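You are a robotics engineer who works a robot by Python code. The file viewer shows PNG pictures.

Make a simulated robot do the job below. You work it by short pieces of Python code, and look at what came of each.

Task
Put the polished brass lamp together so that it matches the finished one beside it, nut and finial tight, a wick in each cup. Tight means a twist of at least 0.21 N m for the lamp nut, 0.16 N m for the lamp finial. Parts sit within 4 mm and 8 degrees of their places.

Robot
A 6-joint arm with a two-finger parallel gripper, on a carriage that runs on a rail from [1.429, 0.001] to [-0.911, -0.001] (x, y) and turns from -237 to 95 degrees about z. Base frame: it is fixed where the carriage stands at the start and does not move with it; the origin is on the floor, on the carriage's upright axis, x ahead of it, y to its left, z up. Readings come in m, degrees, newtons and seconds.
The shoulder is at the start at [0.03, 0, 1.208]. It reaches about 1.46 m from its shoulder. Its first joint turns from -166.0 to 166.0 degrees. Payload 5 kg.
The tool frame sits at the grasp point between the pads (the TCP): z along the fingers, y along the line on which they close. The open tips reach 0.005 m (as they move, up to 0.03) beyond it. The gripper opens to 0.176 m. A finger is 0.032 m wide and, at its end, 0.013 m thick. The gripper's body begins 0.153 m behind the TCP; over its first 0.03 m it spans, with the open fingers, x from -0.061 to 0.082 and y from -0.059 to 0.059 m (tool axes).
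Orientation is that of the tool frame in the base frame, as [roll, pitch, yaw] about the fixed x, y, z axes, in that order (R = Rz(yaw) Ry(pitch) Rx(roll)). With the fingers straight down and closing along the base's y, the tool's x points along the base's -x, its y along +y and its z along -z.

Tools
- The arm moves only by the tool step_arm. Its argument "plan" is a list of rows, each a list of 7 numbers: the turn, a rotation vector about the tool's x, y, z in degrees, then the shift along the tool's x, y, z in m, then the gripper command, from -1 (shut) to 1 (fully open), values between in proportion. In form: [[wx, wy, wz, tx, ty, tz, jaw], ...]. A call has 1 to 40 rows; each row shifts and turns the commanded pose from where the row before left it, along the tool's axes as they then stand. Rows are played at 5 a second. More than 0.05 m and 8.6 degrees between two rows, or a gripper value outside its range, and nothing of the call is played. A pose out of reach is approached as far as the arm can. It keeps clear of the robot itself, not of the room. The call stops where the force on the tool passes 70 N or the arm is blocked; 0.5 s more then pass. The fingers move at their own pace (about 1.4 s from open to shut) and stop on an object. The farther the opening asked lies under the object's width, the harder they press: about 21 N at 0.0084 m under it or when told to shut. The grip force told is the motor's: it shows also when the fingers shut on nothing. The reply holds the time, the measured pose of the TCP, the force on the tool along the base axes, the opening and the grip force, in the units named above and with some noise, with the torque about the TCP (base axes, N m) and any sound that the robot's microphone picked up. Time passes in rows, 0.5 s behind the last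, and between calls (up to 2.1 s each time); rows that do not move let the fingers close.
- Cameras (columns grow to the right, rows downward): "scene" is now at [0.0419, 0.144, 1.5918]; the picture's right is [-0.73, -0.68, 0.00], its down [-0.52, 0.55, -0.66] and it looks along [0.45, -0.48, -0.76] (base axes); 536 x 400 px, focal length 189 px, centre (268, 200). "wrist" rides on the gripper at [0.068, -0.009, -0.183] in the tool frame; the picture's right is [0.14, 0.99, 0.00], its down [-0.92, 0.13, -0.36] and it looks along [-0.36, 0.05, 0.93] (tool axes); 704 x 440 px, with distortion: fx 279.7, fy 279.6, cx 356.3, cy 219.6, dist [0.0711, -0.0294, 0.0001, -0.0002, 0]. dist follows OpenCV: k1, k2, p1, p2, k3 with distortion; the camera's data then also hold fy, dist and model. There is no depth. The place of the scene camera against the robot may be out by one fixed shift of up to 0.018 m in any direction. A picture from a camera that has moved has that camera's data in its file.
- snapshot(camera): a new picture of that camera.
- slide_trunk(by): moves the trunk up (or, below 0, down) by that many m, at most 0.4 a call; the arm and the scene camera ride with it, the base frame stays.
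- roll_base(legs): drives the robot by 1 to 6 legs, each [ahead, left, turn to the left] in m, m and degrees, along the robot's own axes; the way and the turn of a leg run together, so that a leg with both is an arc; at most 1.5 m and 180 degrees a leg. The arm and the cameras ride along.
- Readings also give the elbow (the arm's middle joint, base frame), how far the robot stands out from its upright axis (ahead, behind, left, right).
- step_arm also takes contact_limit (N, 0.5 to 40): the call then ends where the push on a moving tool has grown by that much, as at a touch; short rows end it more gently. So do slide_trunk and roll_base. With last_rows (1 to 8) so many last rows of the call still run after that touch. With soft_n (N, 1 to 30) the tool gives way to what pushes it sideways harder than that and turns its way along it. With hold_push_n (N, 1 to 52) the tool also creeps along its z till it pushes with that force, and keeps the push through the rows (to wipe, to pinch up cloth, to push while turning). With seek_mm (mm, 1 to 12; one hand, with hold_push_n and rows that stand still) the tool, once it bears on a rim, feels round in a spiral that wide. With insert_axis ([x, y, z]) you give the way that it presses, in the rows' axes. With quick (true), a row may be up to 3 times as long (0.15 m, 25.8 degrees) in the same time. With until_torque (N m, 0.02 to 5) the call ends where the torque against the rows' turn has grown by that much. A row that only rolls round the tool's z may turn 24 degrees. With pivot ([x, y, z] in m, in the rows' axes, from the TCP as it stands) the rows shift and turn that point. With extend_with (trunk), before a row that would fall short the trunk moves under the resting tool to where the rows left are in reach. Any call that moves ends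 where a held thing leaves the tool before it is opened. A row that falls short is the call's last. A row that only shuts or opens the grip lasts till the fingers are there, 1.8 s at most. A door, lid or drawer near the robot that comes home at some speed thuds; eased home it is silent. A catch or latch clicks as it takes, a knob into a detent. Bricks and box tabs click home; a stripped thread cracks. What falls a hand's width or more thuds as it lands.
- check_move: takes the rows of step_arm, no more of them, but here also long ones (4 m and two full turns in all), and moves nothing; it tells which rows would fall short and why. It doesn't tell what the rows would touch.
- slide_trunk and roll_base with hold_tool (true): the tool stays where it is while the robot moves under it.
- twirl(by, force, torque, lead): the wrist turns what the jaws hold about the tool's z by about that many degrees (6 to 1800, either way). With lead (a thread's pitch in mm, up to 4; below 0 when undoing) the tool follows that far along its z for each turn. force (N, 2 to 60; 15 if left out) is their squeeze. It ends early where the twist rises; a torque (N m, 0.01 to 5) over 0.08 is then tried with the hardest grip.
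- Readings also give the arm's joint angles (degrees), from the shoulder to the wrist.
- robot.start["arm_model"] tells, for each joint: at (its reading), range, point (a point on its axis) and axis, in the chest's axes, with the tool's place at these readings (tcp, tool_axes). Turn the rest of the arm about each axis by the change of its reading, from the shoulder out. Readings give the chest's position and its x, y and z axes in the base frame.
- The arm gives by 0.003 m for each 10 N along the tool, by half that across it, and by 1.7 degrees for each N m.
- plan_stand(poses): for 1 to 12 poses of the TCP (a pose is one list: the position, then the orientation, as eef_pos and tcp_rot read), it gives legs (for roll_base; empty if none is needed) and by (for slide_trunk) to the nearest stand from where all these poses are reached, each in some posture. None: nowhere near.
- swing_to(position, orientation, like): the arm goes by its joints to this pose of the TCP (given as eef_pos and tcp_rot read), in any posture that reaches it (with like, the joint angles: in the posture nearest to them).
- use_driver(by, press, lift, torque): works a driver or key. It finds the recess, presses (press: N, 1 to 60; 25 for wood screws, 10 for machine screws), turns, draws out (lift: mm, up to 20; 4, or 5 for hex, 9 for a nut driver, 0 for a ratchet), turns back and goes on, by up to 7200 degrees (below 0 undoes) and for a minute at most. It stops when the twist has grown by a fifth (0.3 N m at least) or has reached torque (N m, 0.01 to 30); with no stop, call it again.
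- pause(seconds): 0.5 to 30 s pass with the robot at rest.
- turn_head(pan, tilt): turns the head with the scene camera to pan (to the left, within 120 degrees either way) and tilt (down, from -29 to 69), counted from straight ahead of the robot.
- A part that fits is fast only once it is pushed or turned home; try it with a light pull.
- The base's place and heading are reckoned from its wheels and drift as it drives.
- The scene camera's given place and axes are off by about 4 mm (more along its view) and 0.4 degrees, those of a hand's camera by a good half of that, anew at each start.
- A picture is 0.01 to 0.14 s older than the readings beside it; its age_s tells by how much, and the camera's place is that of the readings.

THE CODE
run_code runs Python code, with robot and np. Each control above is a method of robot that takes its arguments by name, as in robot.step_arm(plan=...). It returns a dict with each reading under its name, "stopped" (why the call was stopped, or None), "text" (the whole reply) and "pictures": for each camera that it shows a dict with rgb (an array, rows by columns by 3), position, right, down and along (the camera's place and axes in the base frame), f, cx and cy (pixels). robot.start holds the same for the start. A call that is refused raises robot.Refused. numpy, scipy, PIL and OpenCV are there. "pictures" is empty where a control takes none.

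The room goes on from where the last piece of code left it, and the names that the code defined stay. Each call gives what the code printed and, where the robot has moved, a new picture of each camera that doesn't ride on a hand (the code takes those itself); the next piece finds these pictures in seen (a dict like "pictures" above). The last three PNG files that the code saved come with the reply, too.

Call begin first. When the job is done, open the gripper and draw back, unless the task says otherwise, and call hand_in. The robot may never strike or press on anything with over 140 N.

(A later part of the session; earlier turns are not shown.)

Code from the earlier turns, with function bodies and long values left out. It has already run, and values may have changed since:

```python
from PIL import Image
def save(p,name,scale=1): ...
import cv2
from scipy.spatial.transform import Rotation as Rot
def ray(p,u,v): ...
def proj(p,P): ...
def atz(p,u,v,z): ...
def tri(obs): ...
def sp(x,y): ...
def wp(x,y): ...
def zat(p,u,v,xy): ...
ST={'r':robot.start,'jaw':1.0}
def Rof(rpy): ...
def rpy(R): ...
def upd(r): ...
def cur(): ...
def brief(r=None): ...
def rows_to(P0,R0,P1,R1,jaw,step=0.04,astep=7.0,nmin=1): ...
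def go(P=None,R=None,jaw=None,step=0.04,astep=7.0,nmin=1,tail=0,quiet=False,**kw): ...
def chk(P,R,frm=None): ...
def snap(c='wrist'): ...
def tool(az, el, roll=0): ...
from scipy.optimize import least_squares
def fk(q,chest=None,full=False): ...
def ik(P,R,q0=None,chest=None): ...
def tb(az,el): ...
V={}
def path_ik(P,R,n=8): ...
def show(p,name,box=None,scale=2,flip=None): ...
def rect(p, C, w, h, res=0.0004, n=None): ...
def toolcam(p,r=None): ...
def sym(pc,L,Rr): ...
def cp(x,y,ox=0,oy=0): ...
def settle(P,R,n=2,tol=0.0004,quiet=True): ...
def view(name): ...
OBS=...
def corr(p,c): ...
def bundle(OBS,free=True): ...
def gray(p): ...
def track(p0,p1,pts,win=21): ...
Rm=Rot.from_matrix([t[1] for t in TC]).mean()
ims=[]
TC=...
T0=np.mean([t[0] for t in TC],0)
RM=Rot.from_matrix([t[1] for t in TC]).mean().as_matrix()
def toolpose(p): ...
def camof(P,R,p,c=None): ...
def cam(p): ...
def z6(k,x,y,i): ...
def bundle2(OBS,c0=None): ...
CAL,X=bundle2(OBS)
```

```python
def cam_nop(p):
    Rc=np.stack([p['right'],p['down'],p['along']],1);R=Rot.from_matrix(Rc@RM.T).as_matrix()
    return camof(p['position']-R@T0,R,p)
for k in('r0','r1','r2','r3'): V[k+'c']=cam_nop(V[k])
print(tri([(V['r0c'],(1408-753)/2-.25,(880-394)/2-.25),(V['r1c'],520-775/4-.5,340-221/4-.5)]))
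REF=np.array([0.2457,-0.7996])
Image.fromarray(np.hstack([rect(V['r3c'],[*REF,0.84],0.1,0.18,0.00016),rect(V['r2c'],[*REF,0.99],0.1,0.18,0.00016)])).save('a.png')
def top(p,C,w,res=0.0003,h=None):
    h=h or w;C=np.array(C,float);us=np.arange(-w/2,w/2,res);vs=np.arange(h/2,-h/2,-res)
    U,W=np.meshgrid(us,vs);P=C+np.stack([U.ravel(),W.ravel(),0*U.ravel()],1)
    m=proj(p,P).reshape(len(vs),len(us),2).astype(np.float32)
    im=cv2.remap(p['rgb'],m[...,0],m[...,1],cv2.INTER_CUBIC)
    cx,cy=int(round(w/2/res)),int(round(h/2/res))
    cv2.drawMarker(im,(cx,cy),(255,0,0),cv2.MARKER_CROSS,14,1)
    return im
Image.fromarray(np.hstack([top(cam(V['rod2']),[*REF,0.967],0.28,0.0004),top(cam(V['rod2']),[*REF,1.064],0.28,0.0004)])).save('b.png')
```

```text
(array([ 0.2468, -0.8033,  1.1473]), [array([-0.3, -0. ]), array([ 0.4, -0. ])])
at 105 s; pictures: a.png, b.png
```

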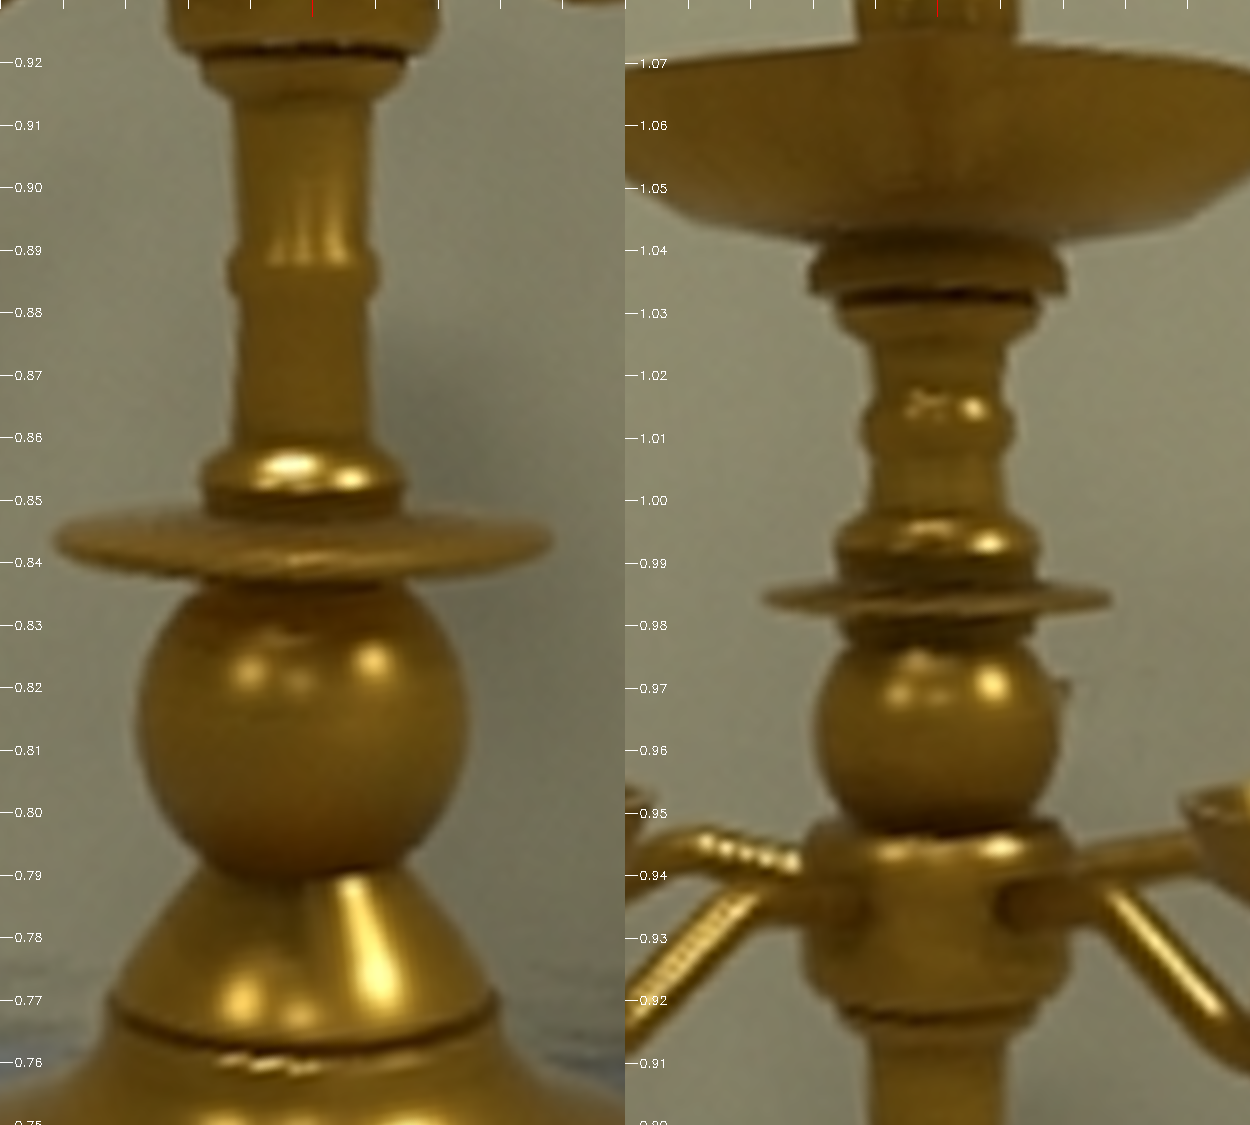

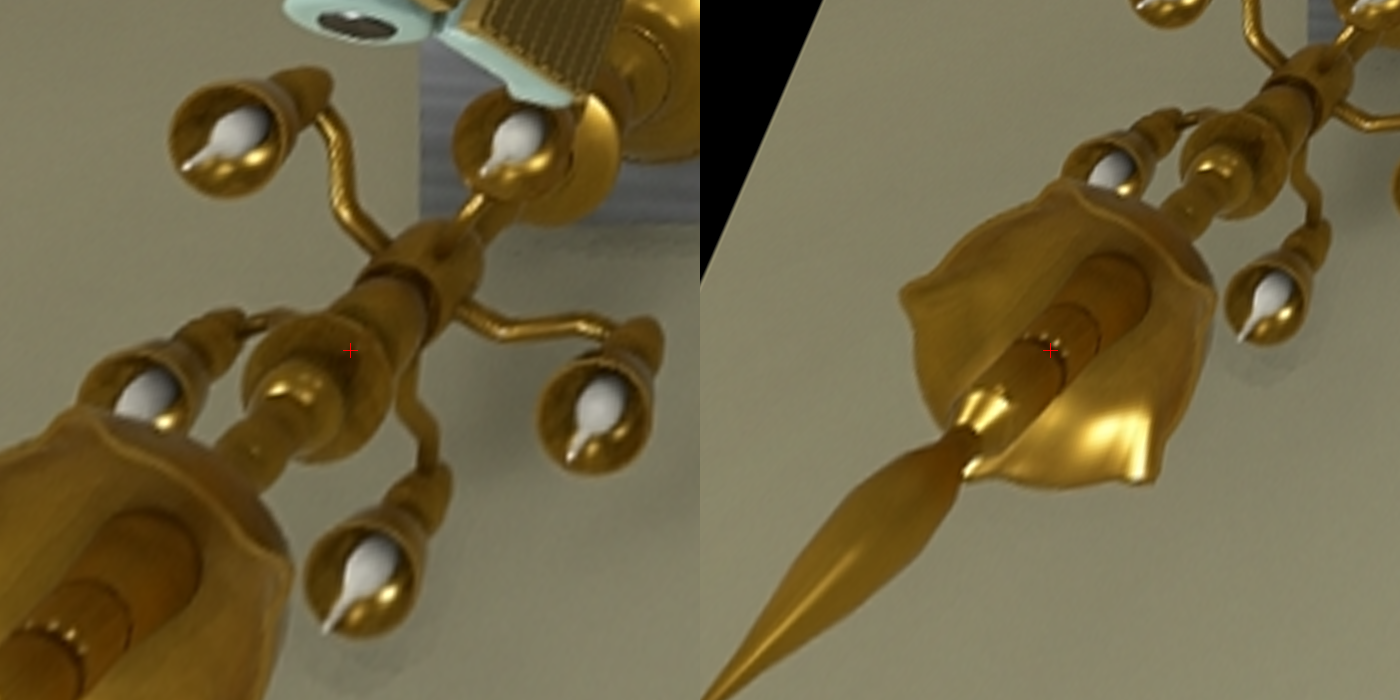

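```python
go([0.531,-0.56,1.13],tool(-92,35))
def jw(o): return float(np.clip(o/0.088-1,-1,1))
def look(name='last'):
    p=view(name);q=cam(p);ST['P'],ST['R']=q['P'],q['R'];V[name+'c']=q
    r=dict(ST['r']);r['eef_pos']=[round(float(x),5) for x in q['P']];r['tcp_rot']=[round(float(x),3) for x in rpy(q['R'])];ST['r']=r
    return q
def fine(P,R,tol=0.0006,n=4,name='last'):
    P=np.array(P,float)
    for i in range(n+1):
        q=look(name);e=q['P']-P;a=np.degrees(Rot.from_matrix(q['R']@R.T).magnitude())
        if (np.linalg.norm(e[:2])<tol and abs(e[2])<0.0012 and a<0.4) or i==n: break
        go(P,R,quiet=True,step=0.01)
    print('fine err mm',np.round(e*1e3,1),'deg',round(a,2),'tries',i);return q
def setjaw(j,n=2):
    ST['jaw']=j;r=upd(robot.step_arm(plan=[[0,0,0,0,0,0,j]]*n));brief(r);return r
def circ(im,q,C,r,box,s,col=(255,0,0),R=np.eye(3)):
    t=np.linspace(0,2*np.pi,60);u=proj(q,np.array(C)+np.stack([r*np.cos(t),r*np.sin(t),0*t],1)@R.T)
    u=(u-box[:2]+.5)*s-.5
    for a in u[::2]: cv2.circle(im,(int(round(a[0])),int(round(a[1]))),1,col,-1)
def zoom(q,C,half=60,s=6,circles=()):
    u=proj(q,C);x,y=int(u[0]),int(u[1]);box=np.array([max(0,x-half),max(0,y-half),x+half,y+half])
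    im=cv2.resize(q['rgb'][box[1]:box[3],box[0]:box[2]],None,fx=s,fy=s,interpolation=cv2.INTER_CUBIC)
    for c,r in circles: circ(im,q,c,r,box,s)
    ST['box']=(box,s);return im
def unz(x,y,bs=None):
    box,s=bs or ST['box'];return box[0]+(x+.5)/s-.5,box[1]+(y+.5)/s-.5
TZ=0.7203
R45=tool(-90,45)
go([0.70,-0.49,1.10],R45,jaw=jw(0.078))
b=X['bell'];G=np.array([b[0],b[1]+0.0085,TZ+0.0318])
go(G+[0,0,0.03]);q=fine(G+[0,0,0.03],R45)
Image.fromarray(zoom(q,b,90,6,[(b,0.0052),(b,0.016),([b[0],b[1],TZ+.001],0.0313)])).save('a.png')
```

```text
pos [0.5325, -0.5624, 1.1294] rot [179.7, -54.7, -91.7] F [0.5, -0.2, -1.9] T [-0.03, 0.05, -0.07] open 0.1755 grip 0.1 J [35.5, 27.5, 0.0, 137.2, -111.7, 47.8, -17.7] stop None 
pos [0.701, -0.4878, 1.1] rot [179.7, -45.2, -89.7] F [0.0, -1.0, 0.1] T [-0.03, -0.04, -0.01] open 0.0781 grip 0.0 J [24.3, 31.9, 0.0, 121.9, -84.8, 40.9, -38.7] stop None 
pos [0.7021, -0.5064, 0.7817] rot [179.8, -45.2, -89.7] F [0.7, -1.0, -1.5] T [-0.02, 0.02, -0.02] open 0.0781 grip 0.1 J [25.8, 60.7, 0.0, 118.9, -114.6, 45.2, -0.6] stop None 
fine err mm [0.2 0.2 1.2] deg 0.29 tries 2
at 113 s; pictures: scene, a.png
```

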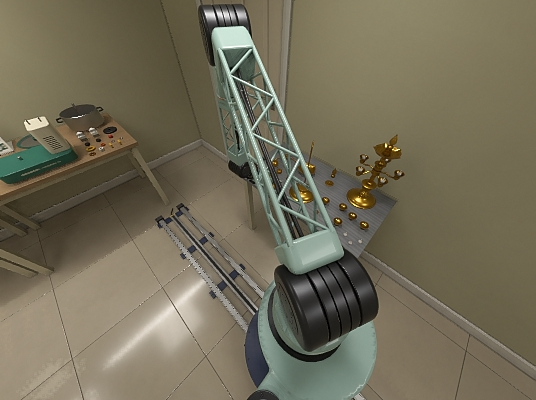

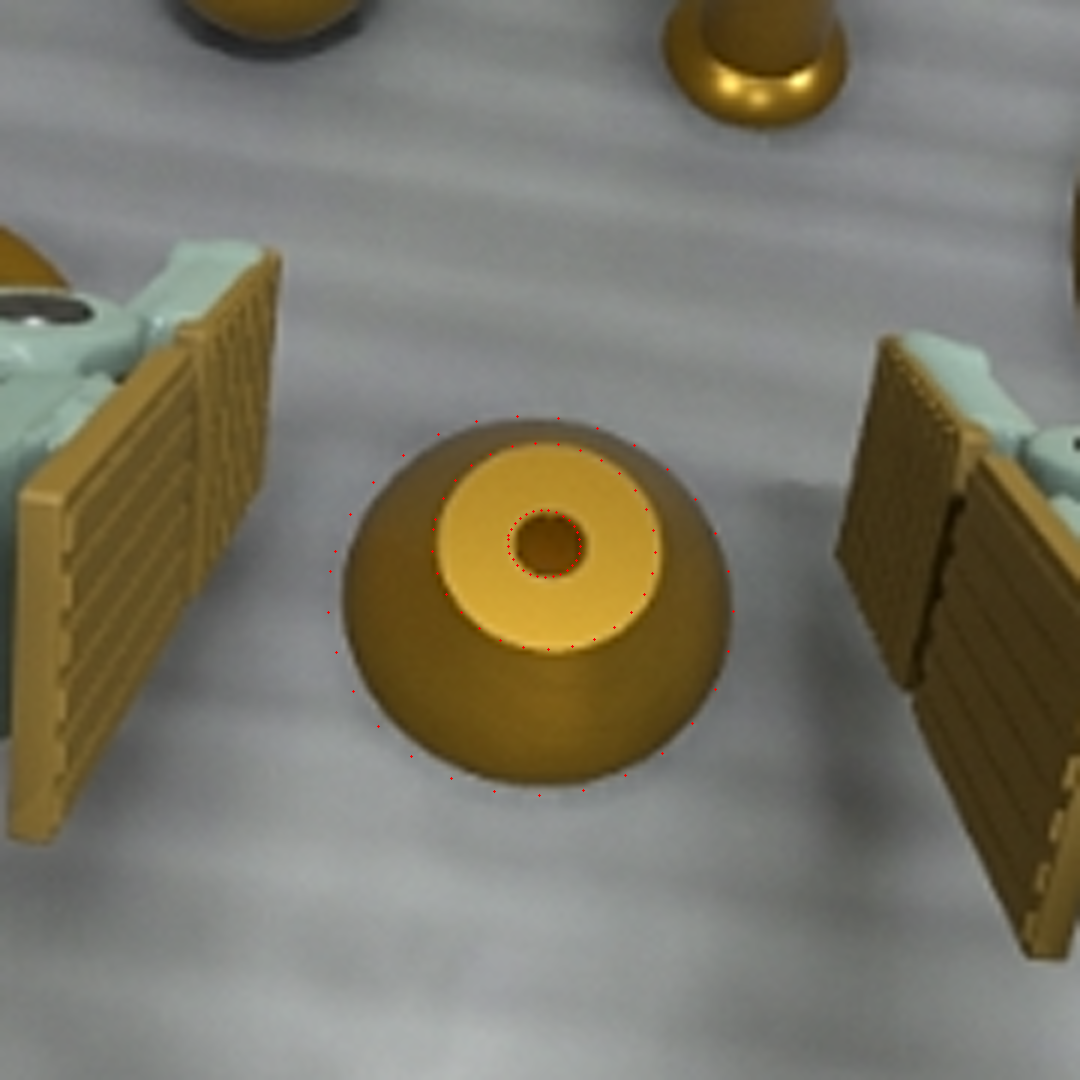

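```python
from scipy.ndimage import map_coordinates
def fitcirc(q,C,r,band=0.002,sign=0,R=np.eye(3),arc=(0,360),it=2,ch=None):
    C=np.array(C,float);img=q['rgb'].astype(float)
    g=img[...,0]*.6+img[...,1]*.4 if ch is None else img@np.array(ch,float)
    for k in range(it):
        t=np.radians(np.linspace(arc[0],arc[1],72,endpoint=False));rs=r+np.linspace(-band,band,41)
        D=np.stack([np.cos(t),np.sin(t),0*t],1)@R.T
        u=proj(q,(C+D[:,None,:]*rs[None,:,None]).reshape(-1,3))
        val=map_coordinates(g,[u[:,1],u[:,0]],order=3,mode='nearest').reshape(len(t),-1)
        d=np.gradient(val,axis=1);d=abs(d) if sign==0 else d*sign
        i=d[:,1:-1].argmax(1)+1;w=d[np.arange(len(t)),i];re=rs[i]
        ok=w>0.25*np.median(w)
        pts=np.stack([re*np.cos(t),re*np.sin(t)],1)[ok]
        s=least_squares(lambda x:np.linalg.norm(pts-x[:2],axis=1)-x[2],[0,0,r],loss='cauchy',f_scale=0.0002,x_scale=0.001)
        C=C+R@np.array([s.x[0],s.x[1],0]);r=s.x[2];band*=0.7
    return C,round(float(r),5),round(float(np.median(abs(s.fun))*1e3),2)
print(fitcirc(q,b,0.005,sign=1),fitcirc(q,b,0.016),fitcirc(q,[b[0],b[1],TZ+.001],0.030,ch=[-1,0,1]))
b2=fitcirc(q,b,0.016)[0];b=(b+b2)/2
G=np.array([b[0],b[1]+0.0085,TZ+0.0318])
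go(G+[0,0,0.008],R45,jaw=jw(0.069),step=0.01);q=fine(G+[0,0,0.006],R45)
r=go(G+[0,0,-0.005],R45,step=0.001,contact_limit=2.0)
q=look();print(q['P'],G,ST['r'].get('mean force'))
Image.fromarray(zoom(q,b,90,6,[(b,0.005),(b,0.016)])).save('a.png')
```

```text
(array([ 0.6996, -0.5127,  0.7424]), 0.00514, 0.07) (array([ 0.6996, -0.5127,  0.7424]), 0.0161, 0.07) (array([ 0.6996, -0.5131,  0.7213]), 0.02989, 0.11)
pos [0.7001, -0.5032, 0.7595] rot [179.7, -45.4, -89.8] F [0.1, 0.6, -0.1] T [0.0, -0.01, 0.01] open 0.069 grip 0.1 J [25.7, 62.8, 0.0, 118.3, -115.7, 46.0, 1.2] stop None 
fine err mm [ 0.4  0.1 -0.1] deg 0.3 tries 3
pos [0.7006, -0.5031, 0.7523] rot [-179.7, -45.2, -90.2] F [0.8, 0.2, 0.5] T [0.01, 0.06, 0.0] open 0.069 grip 0.1 J [25.8, 63.4, 0.0, 118.0, -116.4, 45.8, 2.1] stop stopped in row 9: the force on the tool changed by as much as was asked; the commanded pose now lies on the row's line, as far along as the tool got 
[ 0.7003 -0.5035  0.7521] [ 0.7    -0.5042  0.7521] [0.17, 0.19, 0.92]
at 121 s; pictures: scene, a.png
```

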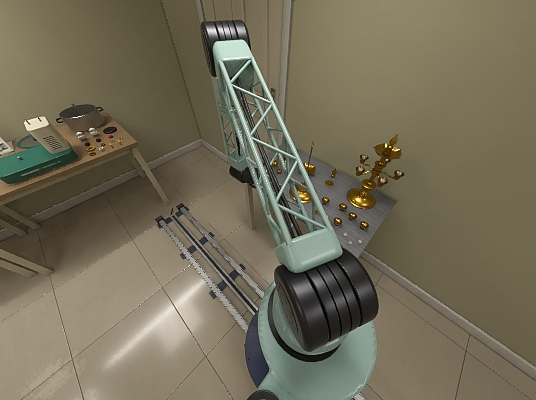

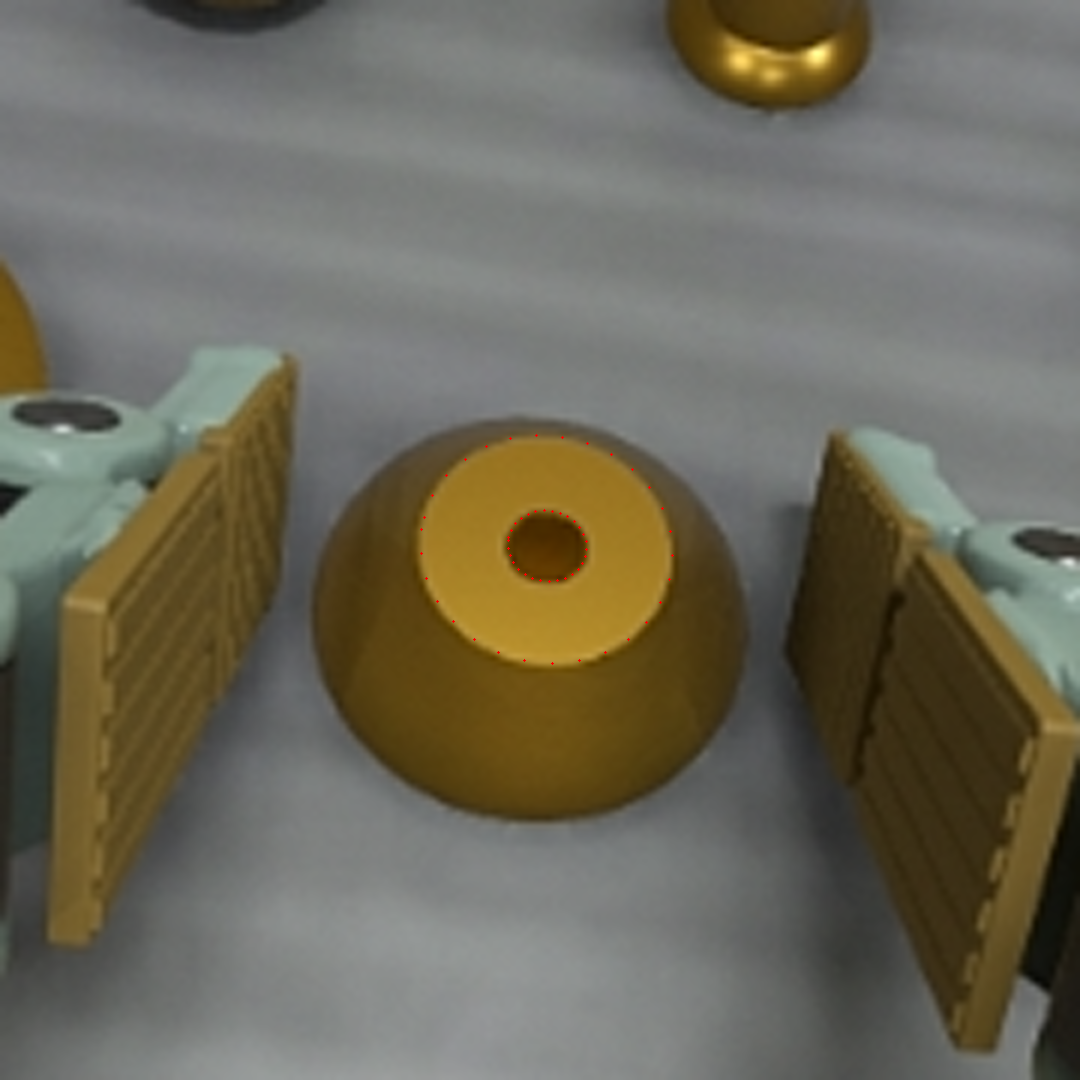

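```python
setjaw(-1,3);q=look('g0');print(ST['r']['mean force'],q['P'])
c=fitcirc(q,b,0.016);print(c);H=q['R'].T@(c[0]-q['P']);print('hole in tool',H)
im0=zoom(q,b,60,6,[(c[0],0.016)])
go(q['P']+[0,0,0.006],R45,step=0.002)
q=look('g1');brief();print(ST['r']['mean force'])
C=q['P']+q['R']@H;c=fitcirc(q,C,0.016);print(c,(c[0]-C)*1e3)
Image.fromarray(np.hstack([im0,zoom(q,C,60,6,[(C,0.016),(C-[0,0,.021],0.030)])])).save('a.png')
```

```text
pos [0.6998, -0.5031, 0.7521] rot [179.8, -45.2, -89.8] F [0.1, 0.6, 0.2] T [-0.02, -0.01, 0.02] open 0.0589 grip 20.6 J [25.8, 63.4, 0.0, 118.1, -116.2, 45.8, 1.7] stop None 
[-0.15, 0.34, 0.07] [ 0.6999 -0.5033  0.7518]
(array([ 0.6994, -0.5122,  0.7424]), 0.01602, 0.07)
hole in tool [-0.0004  0.0005  0.013 ]
pos [0.7014, -0.5043, 0.7578] rot [179.6, -45.1, -89.7] F [0.1, 0.9, -3.3] T [0.05, 0.04, -0.02] open 0.0589 grip 20.6 J [25.7, 62.9, 0.0, 118.1, -115.7, 45.5, 1.0] stop None 
pos [0.70089, -0.50463, 0.75788] rot [179.745, -45.075, -89.733] F [0.0, 0.6, -2.2] T [0.04, -0.01, -0.02] open 0.0589 grip 20.4 J [25.8, 62.9, 0.0, 118.1, -115.8, 45.5, 1.0] stop None 
[0.72, -0.16, -3.46]
(array([ 0.7003, -0.5136,  0.7484]), 0.01601, 0.07) [-0.0175 -0.0028  0.    ]
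at 124 s; pictures: scene, a.png
```

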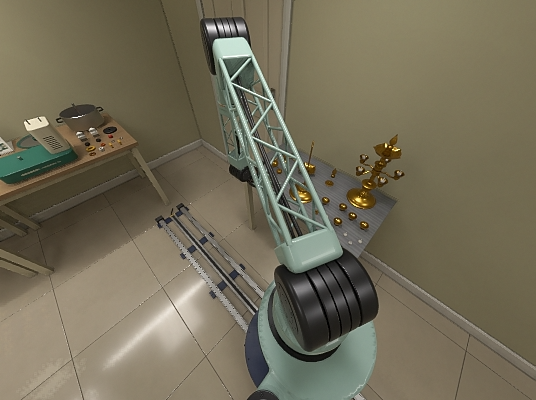

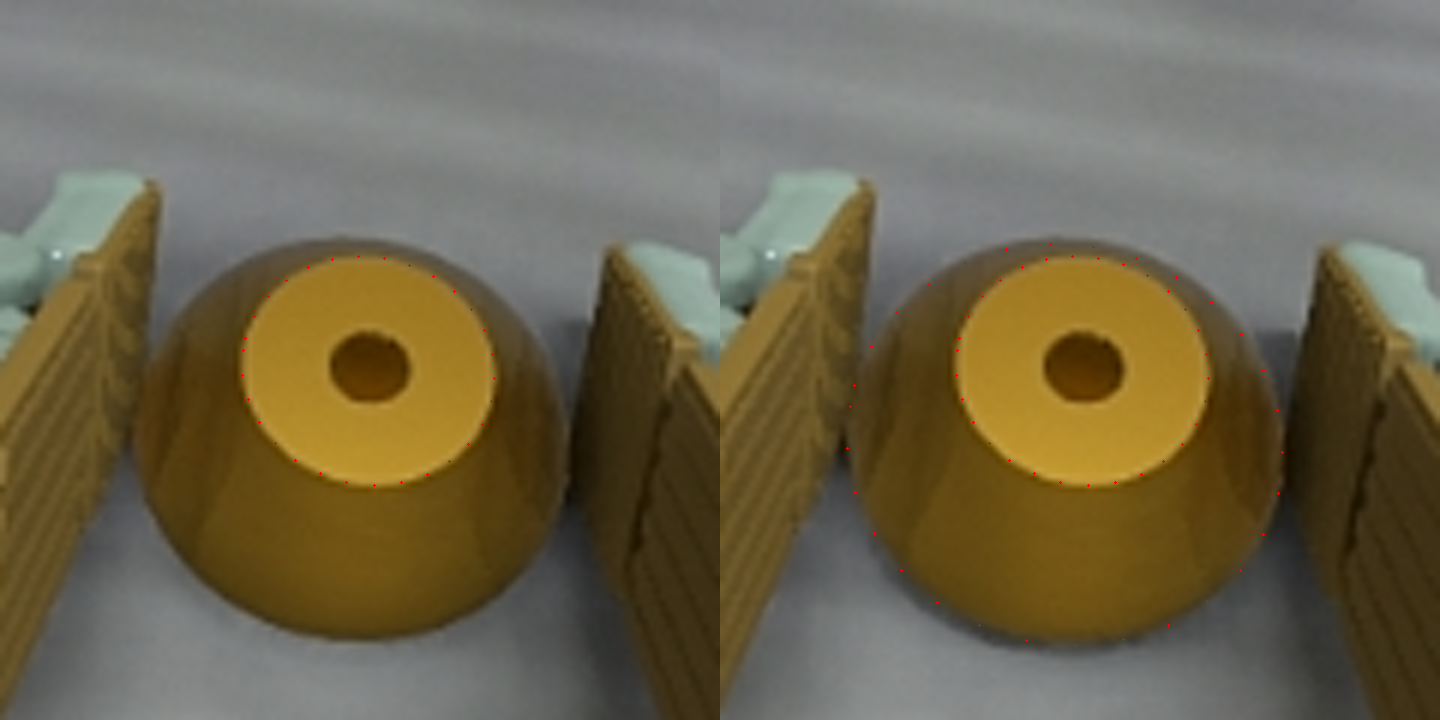

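```python
def held(q,H,r=0.016,**k):
    C=q['P']+q['R']@H;c=fitcirc(q,C,r,**k);print('held shift mm',np.round((c[0]-C)*1e3,2),'r',c[1],'res',c[2],'open',ST['r']['opening'],'F',ST['r'].get('mean force'));return c
upd(robot.pause(seconds=5));q=look();c=held(q,H)
if np.linalg.norm(c[0]-q['P']-q['R']@H)<0.0004:
    go([0.70,-0.505,1.135],R45,step=0.02)
    ROD=X['rod'].copy()
    q=look();held(q,H)
    T=np.array([ROD[0],ROD[1],ROD[2]+0.0221+0.02])-R45@H
    go(T+[0,0.04,0],R45,step=0.02)
    q=look('pre');held(q,H)
    print(fitcirc(q,ROD,0.0028,band=0.001,sign=-1),ROD)
    Image.fromarray(zoom(q,ROD,70,7,[(ROD,0.0028)])).save('a.png')
```

```text
held shift mm [-0.01 -0.    0.  ] r 0.01601 res 0.08 open 0.0589 F [-0.66, -0.01, -3.41]
pos [0.6966, -0.506, 1.135] rot [180.0, -44.9, -90.2] F [0.8, -0.5, -3.0] T [0.07, 0.02, -0.01] open 0.0589 grip 20.6 J [26.1, 29.1, 0.0, 120.3, -80.8, 40.3, -45.4] stop None 
held shift mm [-0.01 -0.03  0.  ] r 0.01601 res 0.07 open 0.0589 F [0.14, 0.06, -3.61]
pos [0.5301, -0.5409, 1.1371] rot [-179.9, -44.9, -90.2] F [0.1, -0.5, -3.7] T [0.03, 0.04, -0.01] open 0.0589 grip 20.7 J [37.9, 22.3, 0.0, 135.6, -103.0, 35.2, -31.0] stop None 
held shift mm [-0.   -0.05  0.  ] r 0.016 res 0.06 open 0.0589 F [-0.24, 0.24, -3.32]
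(array([ 0.529 , -0.5887,  1.0852]), 0.00151, 0.08) [ 0.5292 -0.589   1.0852]
at 137 s; pictures: scene, a.png
```

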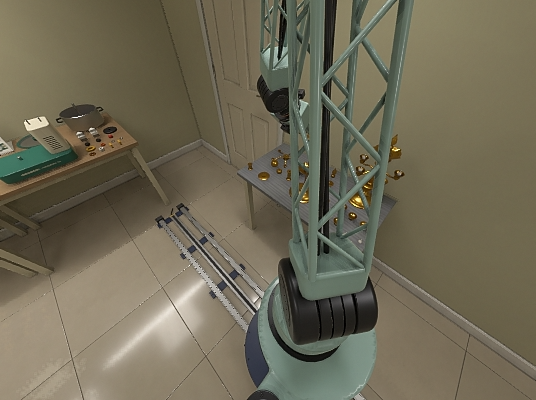

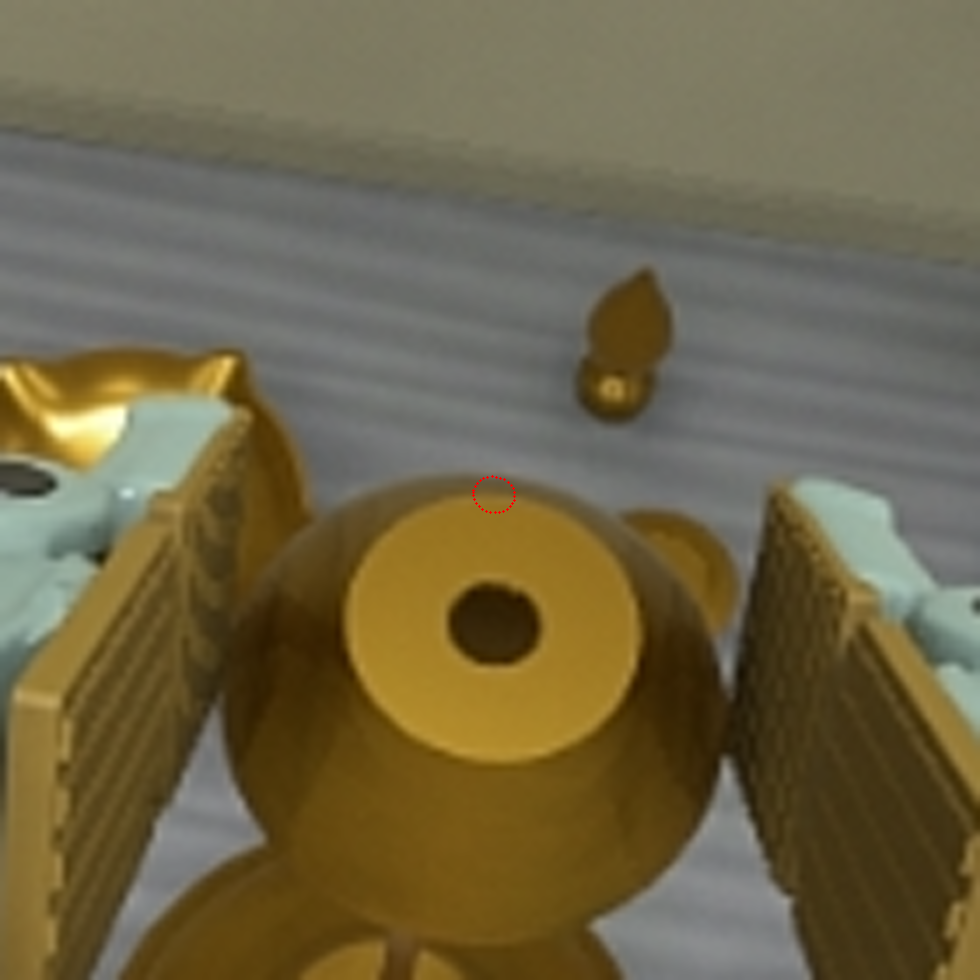

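```python
hgt=0.0221
T=np.array([ROD[0],ROD[1],ROD[2]+hgt])-R45@H
go(T+[0,0,0.012],R45,step=0.01)
q=fine(T+[0,0,0.004],R45,tol=0.0005)
r=go(T+[0,0,-0.026],R45,step=0.002,contact_limit=2.5)
q=look();held(q,H);print((q['P']-T)*1e3)
Image.fromarray(zoom(q,q['P']+q['R']@H,70,7,[(ROD,0.0028)])).save('a.png')
```

```text
pos [0.5309, -0.5808, 1.1285] rot [-179.7, -44.8, -90.1] F [0.4, 0.4, -4.0] T [0.01, 0.04, -0.02] open 0.0589 grip 20.8 J [41.4, 24.3, 0.0, 133.0, -106.4, 33.7, -31.1] stop None 
fine err mm [1.1 0.6 1.4] deg 0.41 tries 4
pos [0.5293, -0.5801, 1.09] rot [179.9, -45.0, -89.7] F [0.7, -0.1, -4.1] T [0.03, 0.06, -0.03] open 0.0589 grip 20.7 J [41.2, 28.0, 0.0, 134.3, -112.7, 35.7, -23.4] stop None 
held shift mm [-0.01 -0.08  0.  ] r 0.01601 res 0.07 open 0.0589 F [0.31, 0.33, -3.26]
[ -1.3393  -0.2516 -26.249 ]
at 147 s; pictures: scene, a.png
```

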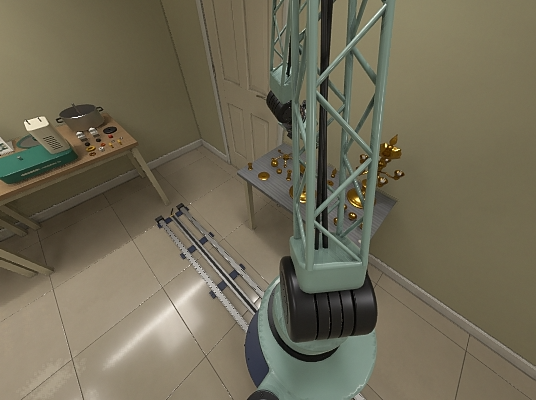

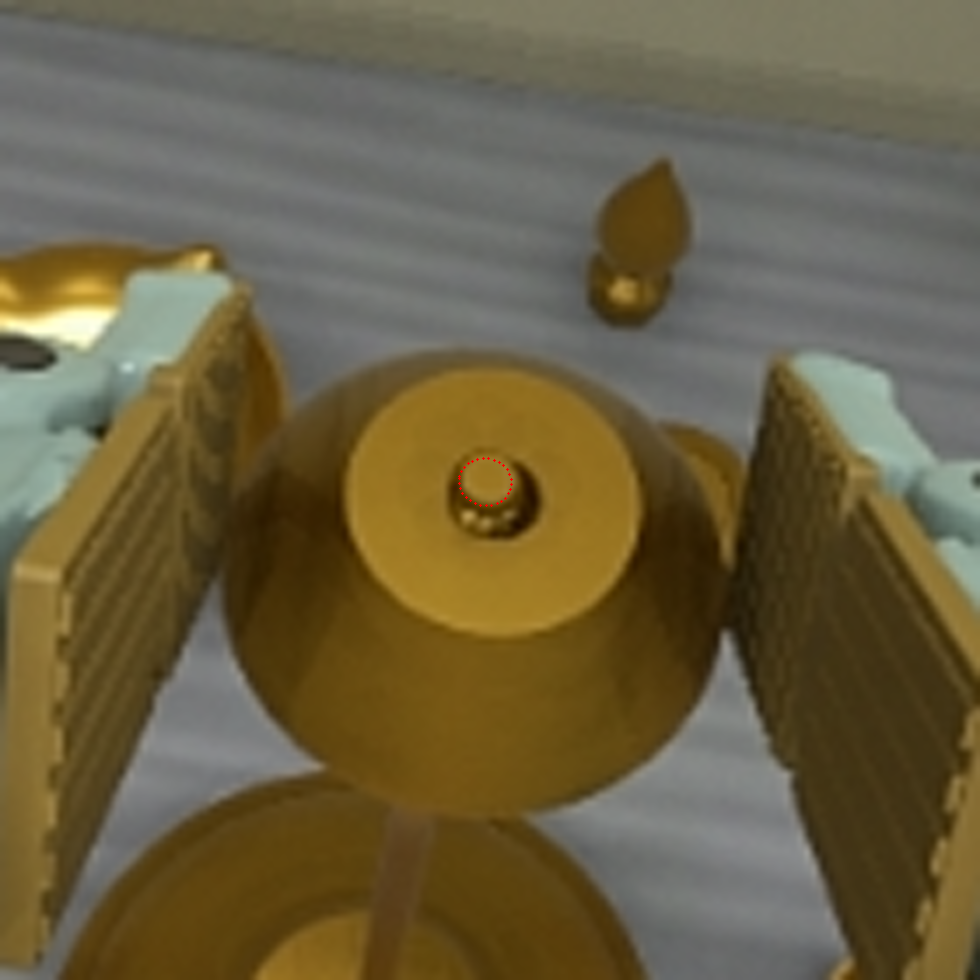

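```python
def slide(zbot,H,hgt,R,lim=3.0,xy=None,step=0.005):
    # bring the held part's underside to zbot along the rod
    xy=ROD[:2] if xy is None else xy
    T=np.array([xy[0],xy[1],zbot+hgt])-R@H
    r=go(T,R,step=step,contact_limit=lim,quiet=True);st=r['stopped'];snd=[l for l in r['text'].split('\n') if 'sound' in l.lower() or 'heard' in l.lower()]
    q=look();C=q['P']+q['R']@H
    print('bottom z %.4f'%(C[2]-hgt),'xy err',np.round((C[:2]-xy)*1e3,1),'F',ST['r']['mean force'],'open',ST['r']['opening'],'STOP' if st else '',snd)
    return q,st
ims=[]
for z in (0.99,0.92):
    q,st=slide(z,H,hgt,R45);held(q,H);ims.append(q['rgb'])
    if st: break
Image.fromarray(np.vstack(ims)).resize((1056,660*len(ims))).save('a.png')
```

```text
bottom z 0.9886 xy err [0.9 0.4] F [-0.19, 0.1, -3.13] open 0.0589  []
held shift mm [-0.01 -0.1   0.  ] r 0.01601 res 0.07 open 0.0589 F [-0.19, 0.1, -3.13]
bottom z 0.9213 xy err [-0.8 -0.3] F [-0.31, -0.01, -3.53] open 0.0589  []
held shift mm [-0.   -0.05  0.  ] r 0.01603 res 0.07 open 0.0589 F [-0.31, -0.01, -3.53]
at 155 s; pictures: scene, a.png
```

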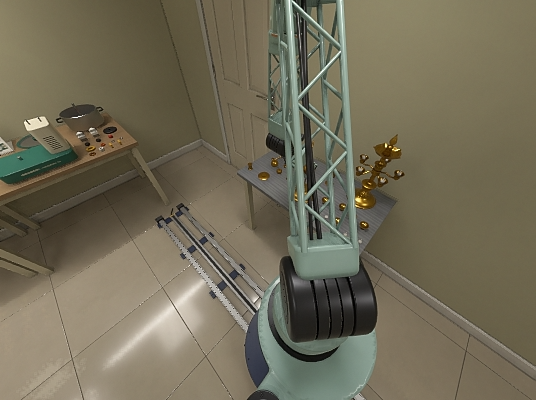

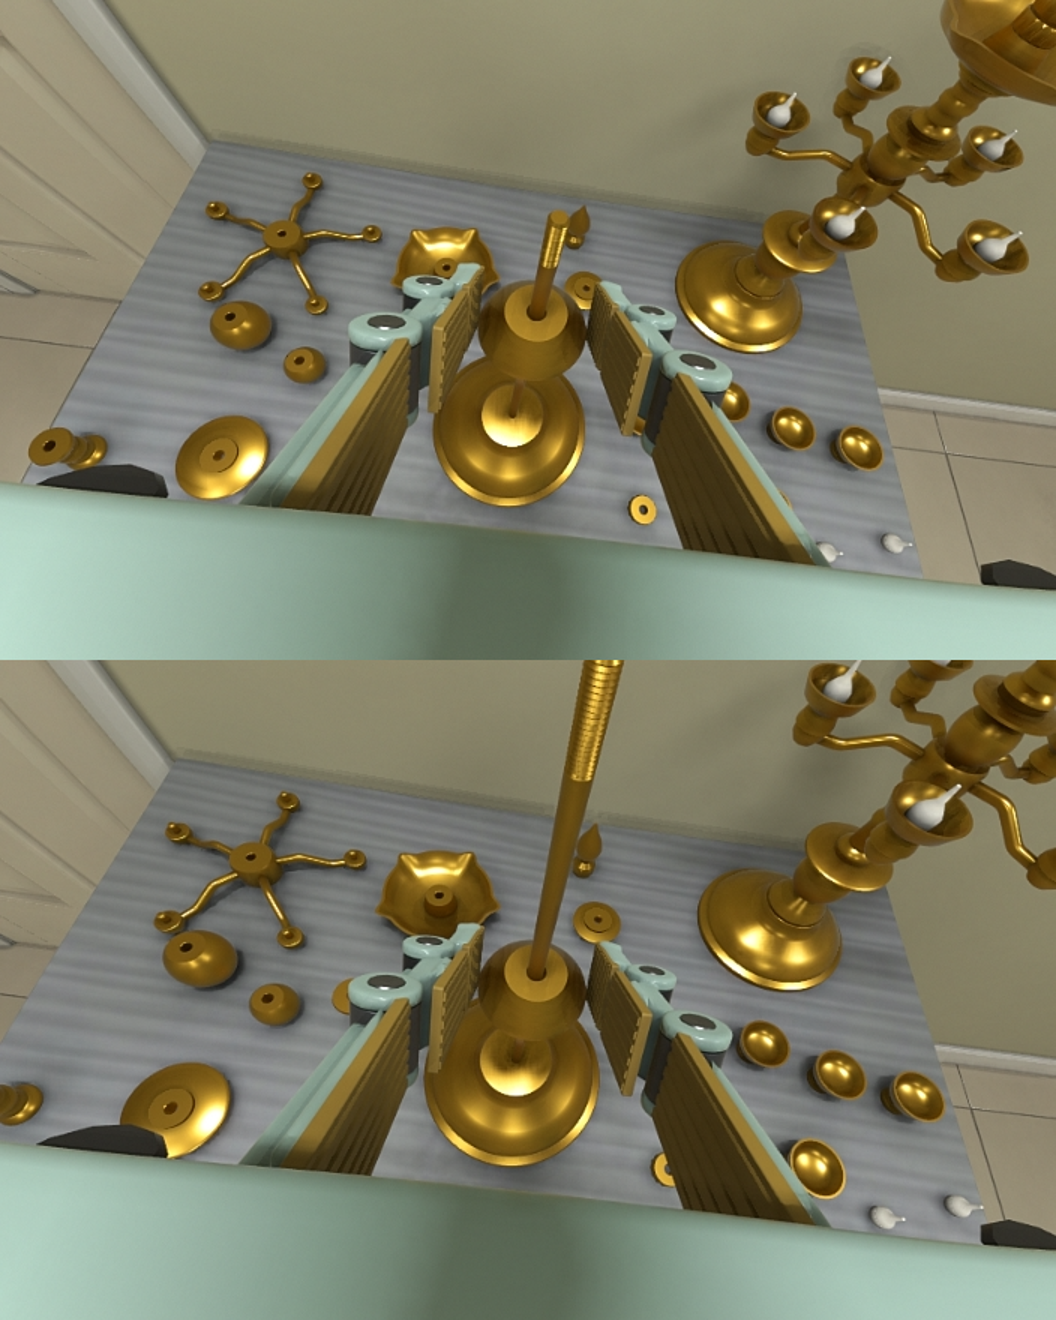

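```python
for z in (0.85,0.778):
    q,st=slide(z,H,hgt,R45);held(q,H)
    if st: break
if not st:
    q,st=slide(0.762,H,hgt,R45,lim=3.0,step=0.001);held(q,H)
show(q,'a.png')
```

```text
bottom z 0.8500 xy err [0.3 0.1] F [0.15, 0.26, -3.2] open 0.0589  []
held shift mm [-0.01 -0.03  0.  ] r 0.01604 res 0.07 open 0.0589 F [0.15, 0.26, -3.2]
bottom z 0.7768 xy err [0.  0.6] F [-0.08, -0.19, -3.74] open 0.0589  []
held shift mm [-0.   -0.03  0.  ] r 0.01603 res 0.07 open 0.0589 F [-0.08, -0.19, -3.74]
bottom z 0.7717 xy err [0.9 0.7] F [-0.34, 0.24, -2.8] open 0.0589 STOP []
held shift mm [ 0.01 -0.05  0.  ] r 0.01602 res 0.07 open 0.0589 F [-0.34, 0.24, -2.8]
at 165 s; pictures: scene, a.png
```

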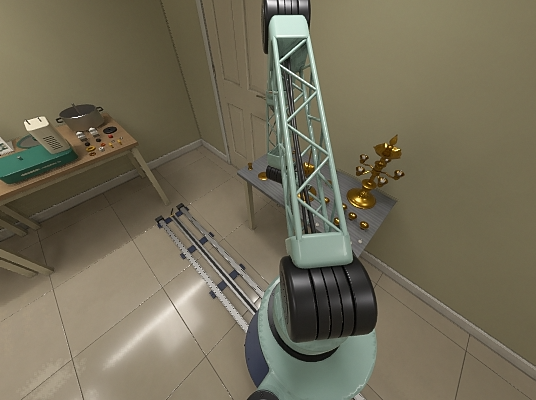

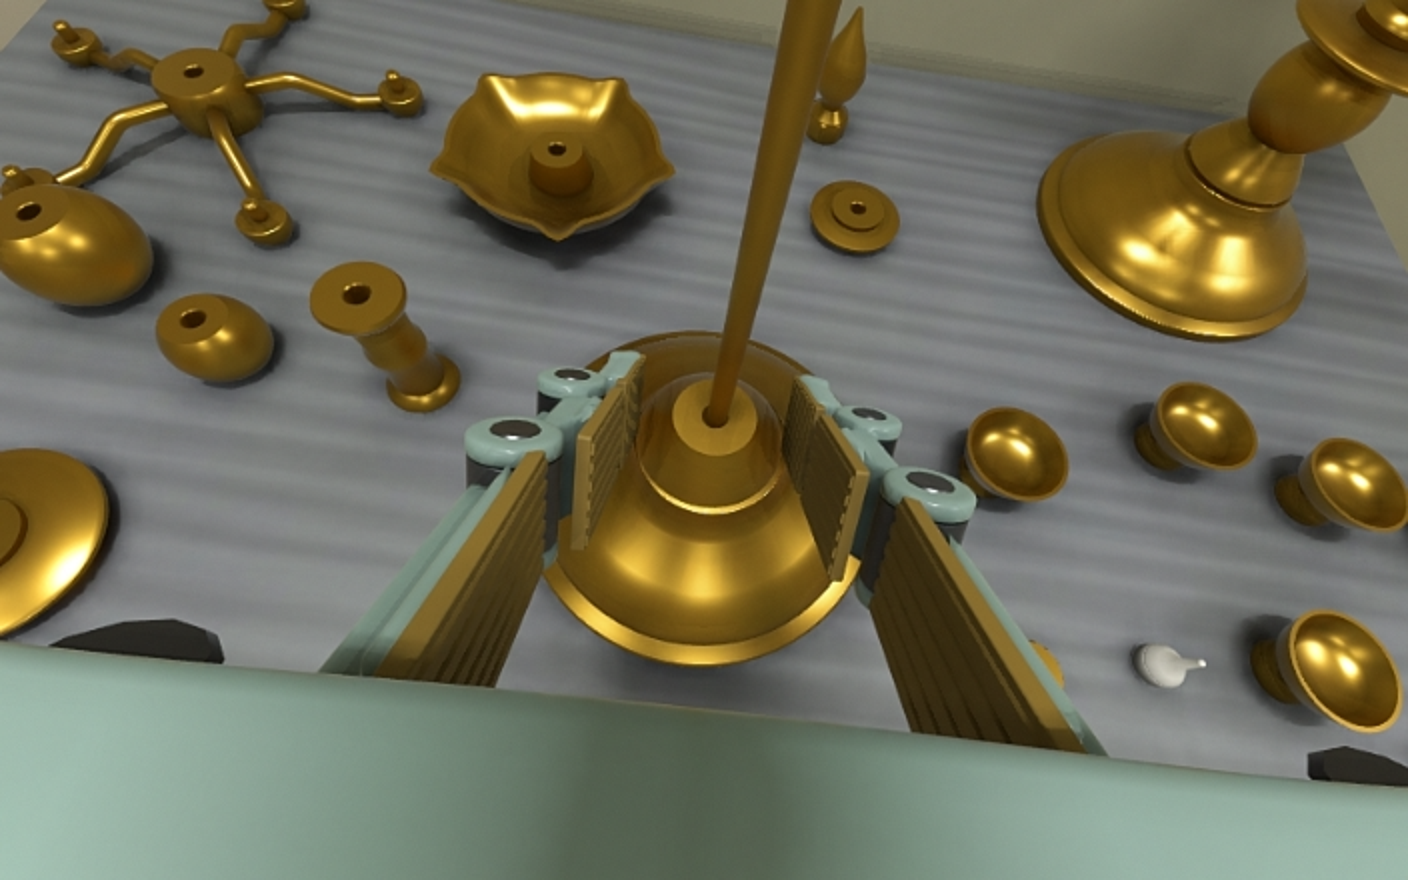

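```python
def release(o,back=0.09,up=0.05,R=None):
    setjaw(jw(o),2)
    P,R0=cur();f=R0[:,2].copy();f[2]=0;f/=np.linalg.norm(f)
    go(P-f*0.02+[0,0,0.012],step=0.005,contact_limit=4,quiet=True)
    go(P-f*back+[0,0,up],step=0.02)
release(0.078)
q=look('after_bell')
im0=zoom(q,[*ROD[:2],0.78],60,6,[([*ROD[:2],0.7933],0.016)])
print(fitcirc(q,[*ROD[:2],0.7933],0.016))
b=X['ballL'].copy()
go([0.75,-0.50,0.93],R45,jaw=jw(0.068))
def grasp_pose(axis_xy,zc,R,px,pz): return np.array([axis_xy[0],axis_xy[1],zc])-R@np.array([px,0,pz])
G=grasp_pose(b[:2],0.7427,R45,-0.003,0.017);print(G)
go(G+[0,0,0.12],R45);go(G+[0,0,0.04],R45,step=0.02);q=look()
c=fitcirc(q,b,0.005,sign=1);print(c,b)
Image.fromarray(np.hstack([im0,zoom(q,b,60,6,[(b,0.005),(b,0.0135)])])).save('a.png')
```

```text
pos [0.5304, -0.5793, 0.8035] rot [-179.9, -45.1, -90.1] F [0.7, -0.2, 0.3] T [0.01, 0.03, 0.0] open 0.078 grip 0.0 J [41.1, 58.6, 0.0, 132.4, -137.2, 52.8, 10.7] stop None 
pos [0.5297, -0.4904, 0.8533] rot [180.0, -44.8, -89.9] F [-0.6, -0.4, 0.2] T [0.02, 0.01, 0.02] open 0.078 grip 0.1 J [32.9, 53.6, 0.0, 140.5, -132.0, 53.5, 15.0] stop None 
(array([ 0.5306, -0.59  ,  0.7933]), 0.01607, 0.14)
pos [0.7492, -0.4999, 0.9327] rot [179.5, -45.1, -90.3] F [0.3, -0.2, 0.0] T [0.1, 0.03, -0.02] open 0.0681 grip 0.0 J [23.6, 48.0, 0.0, 116.6, -95.9, 41.4, -22.3] stop None 
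[ 0.9131 -0.6179  0.7568]
pos [0.9158, -0.6144, 0.8759] rot [179.9, -44.8, -90.3] F [0.4, 0.7, 1.0] T [0.03, -0.03, 0.02] open 0.0681 grip 0.1 J [26.5, 60.8, 0.0, 86.9, -79.0, 40.4, -48.1] stop None 
pos [0.9133, -0.6185, 0.7963] rot [-179.3, -45.4, -89.7] F [-0.2, 0.3, 0.8] T [-0.01, -0.01, 0.03] open 0.0681 grip 0.1 J [26.8, 66.5, 0.0, 85.9, -86.8, 39.4, -39.8] stop None 
(array([ 0.913 , -0.6259,  0.7651]), 0.00489, 0.34) [ 0.9131 -0.6278  0.7651]
at 174 s; pictures: scene, a.png
```

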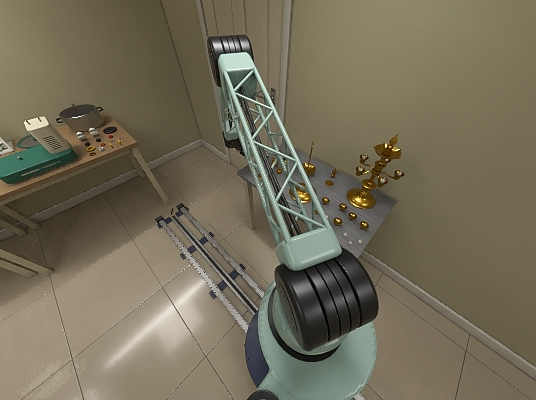

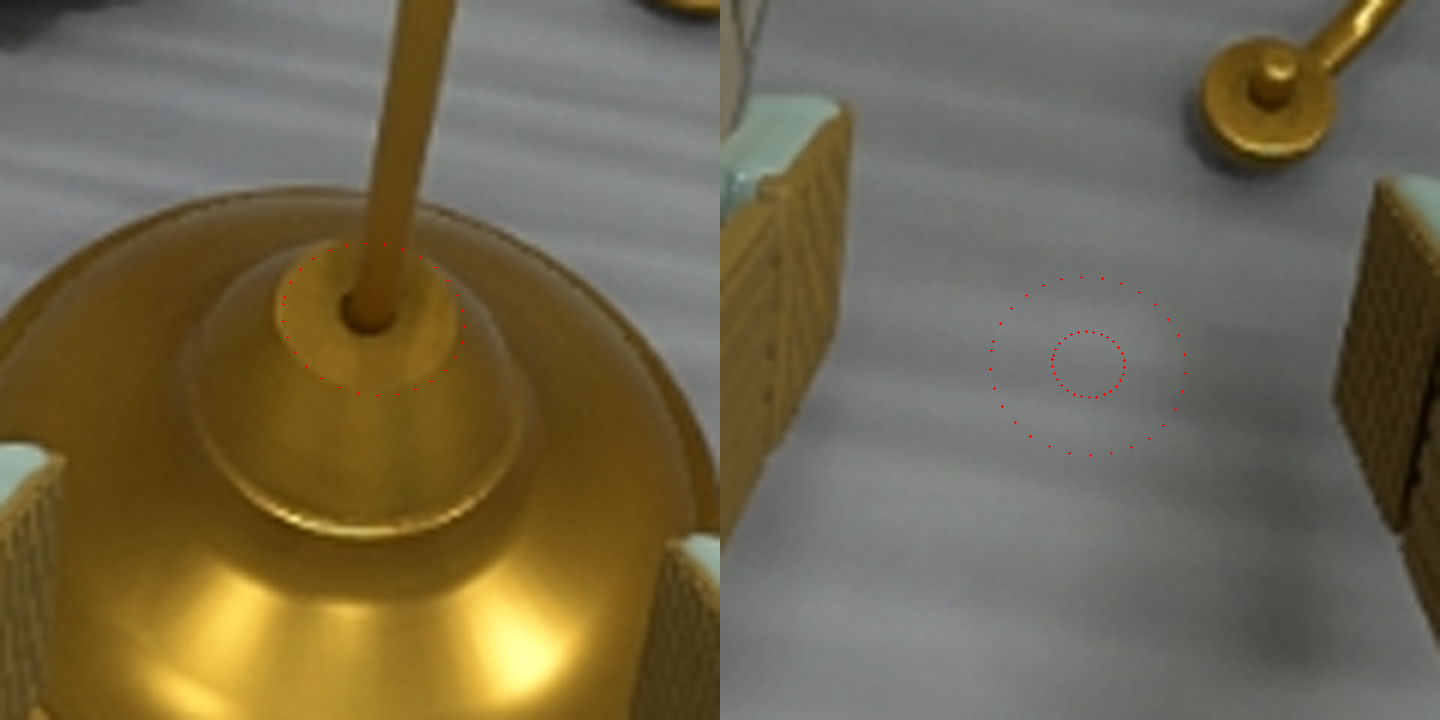

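```python
show(q,'a.png');show(V['after_bell'],'b.png');print(ST['r']['text'])
```

```text
time_s: 174.5
eef_pos: [0.9133, -0.6185, 0.7967]
tcp_rot: [-179.2, -45.3, -89.6]
contact_force: [0.1, -0.9, 0.4]
mean force: [0.08, 0.07, -0.42]
wrist_torque: [-0.02, 0.01, -0.02]
opening: 0.0681
grip_force: 0.1
joint angles: [26.8, 66.4, 0.0, 86.0, -86.9, 39.2, -39.8]
elbow: [0.6784, -0.2696, 1.4246]
trunk travel left (down, up): [-0.175, 0.175]
robot x, y, heading: [0.0945, -0.0018, 0.7]
stands out: [1.566, 1.237, 0.335, 0.662]
chest position: [0.0949, -0.0008, 1.2081]
chest axes: [[0.9999, 0.0135, 0.0], [-0.0135, 0.9999, 0.0], [0.0, 0.0, 1.0]]
head pan, tilt: [-46.8, 49.1]
at 174 s; pictures: a.png, b.png
```

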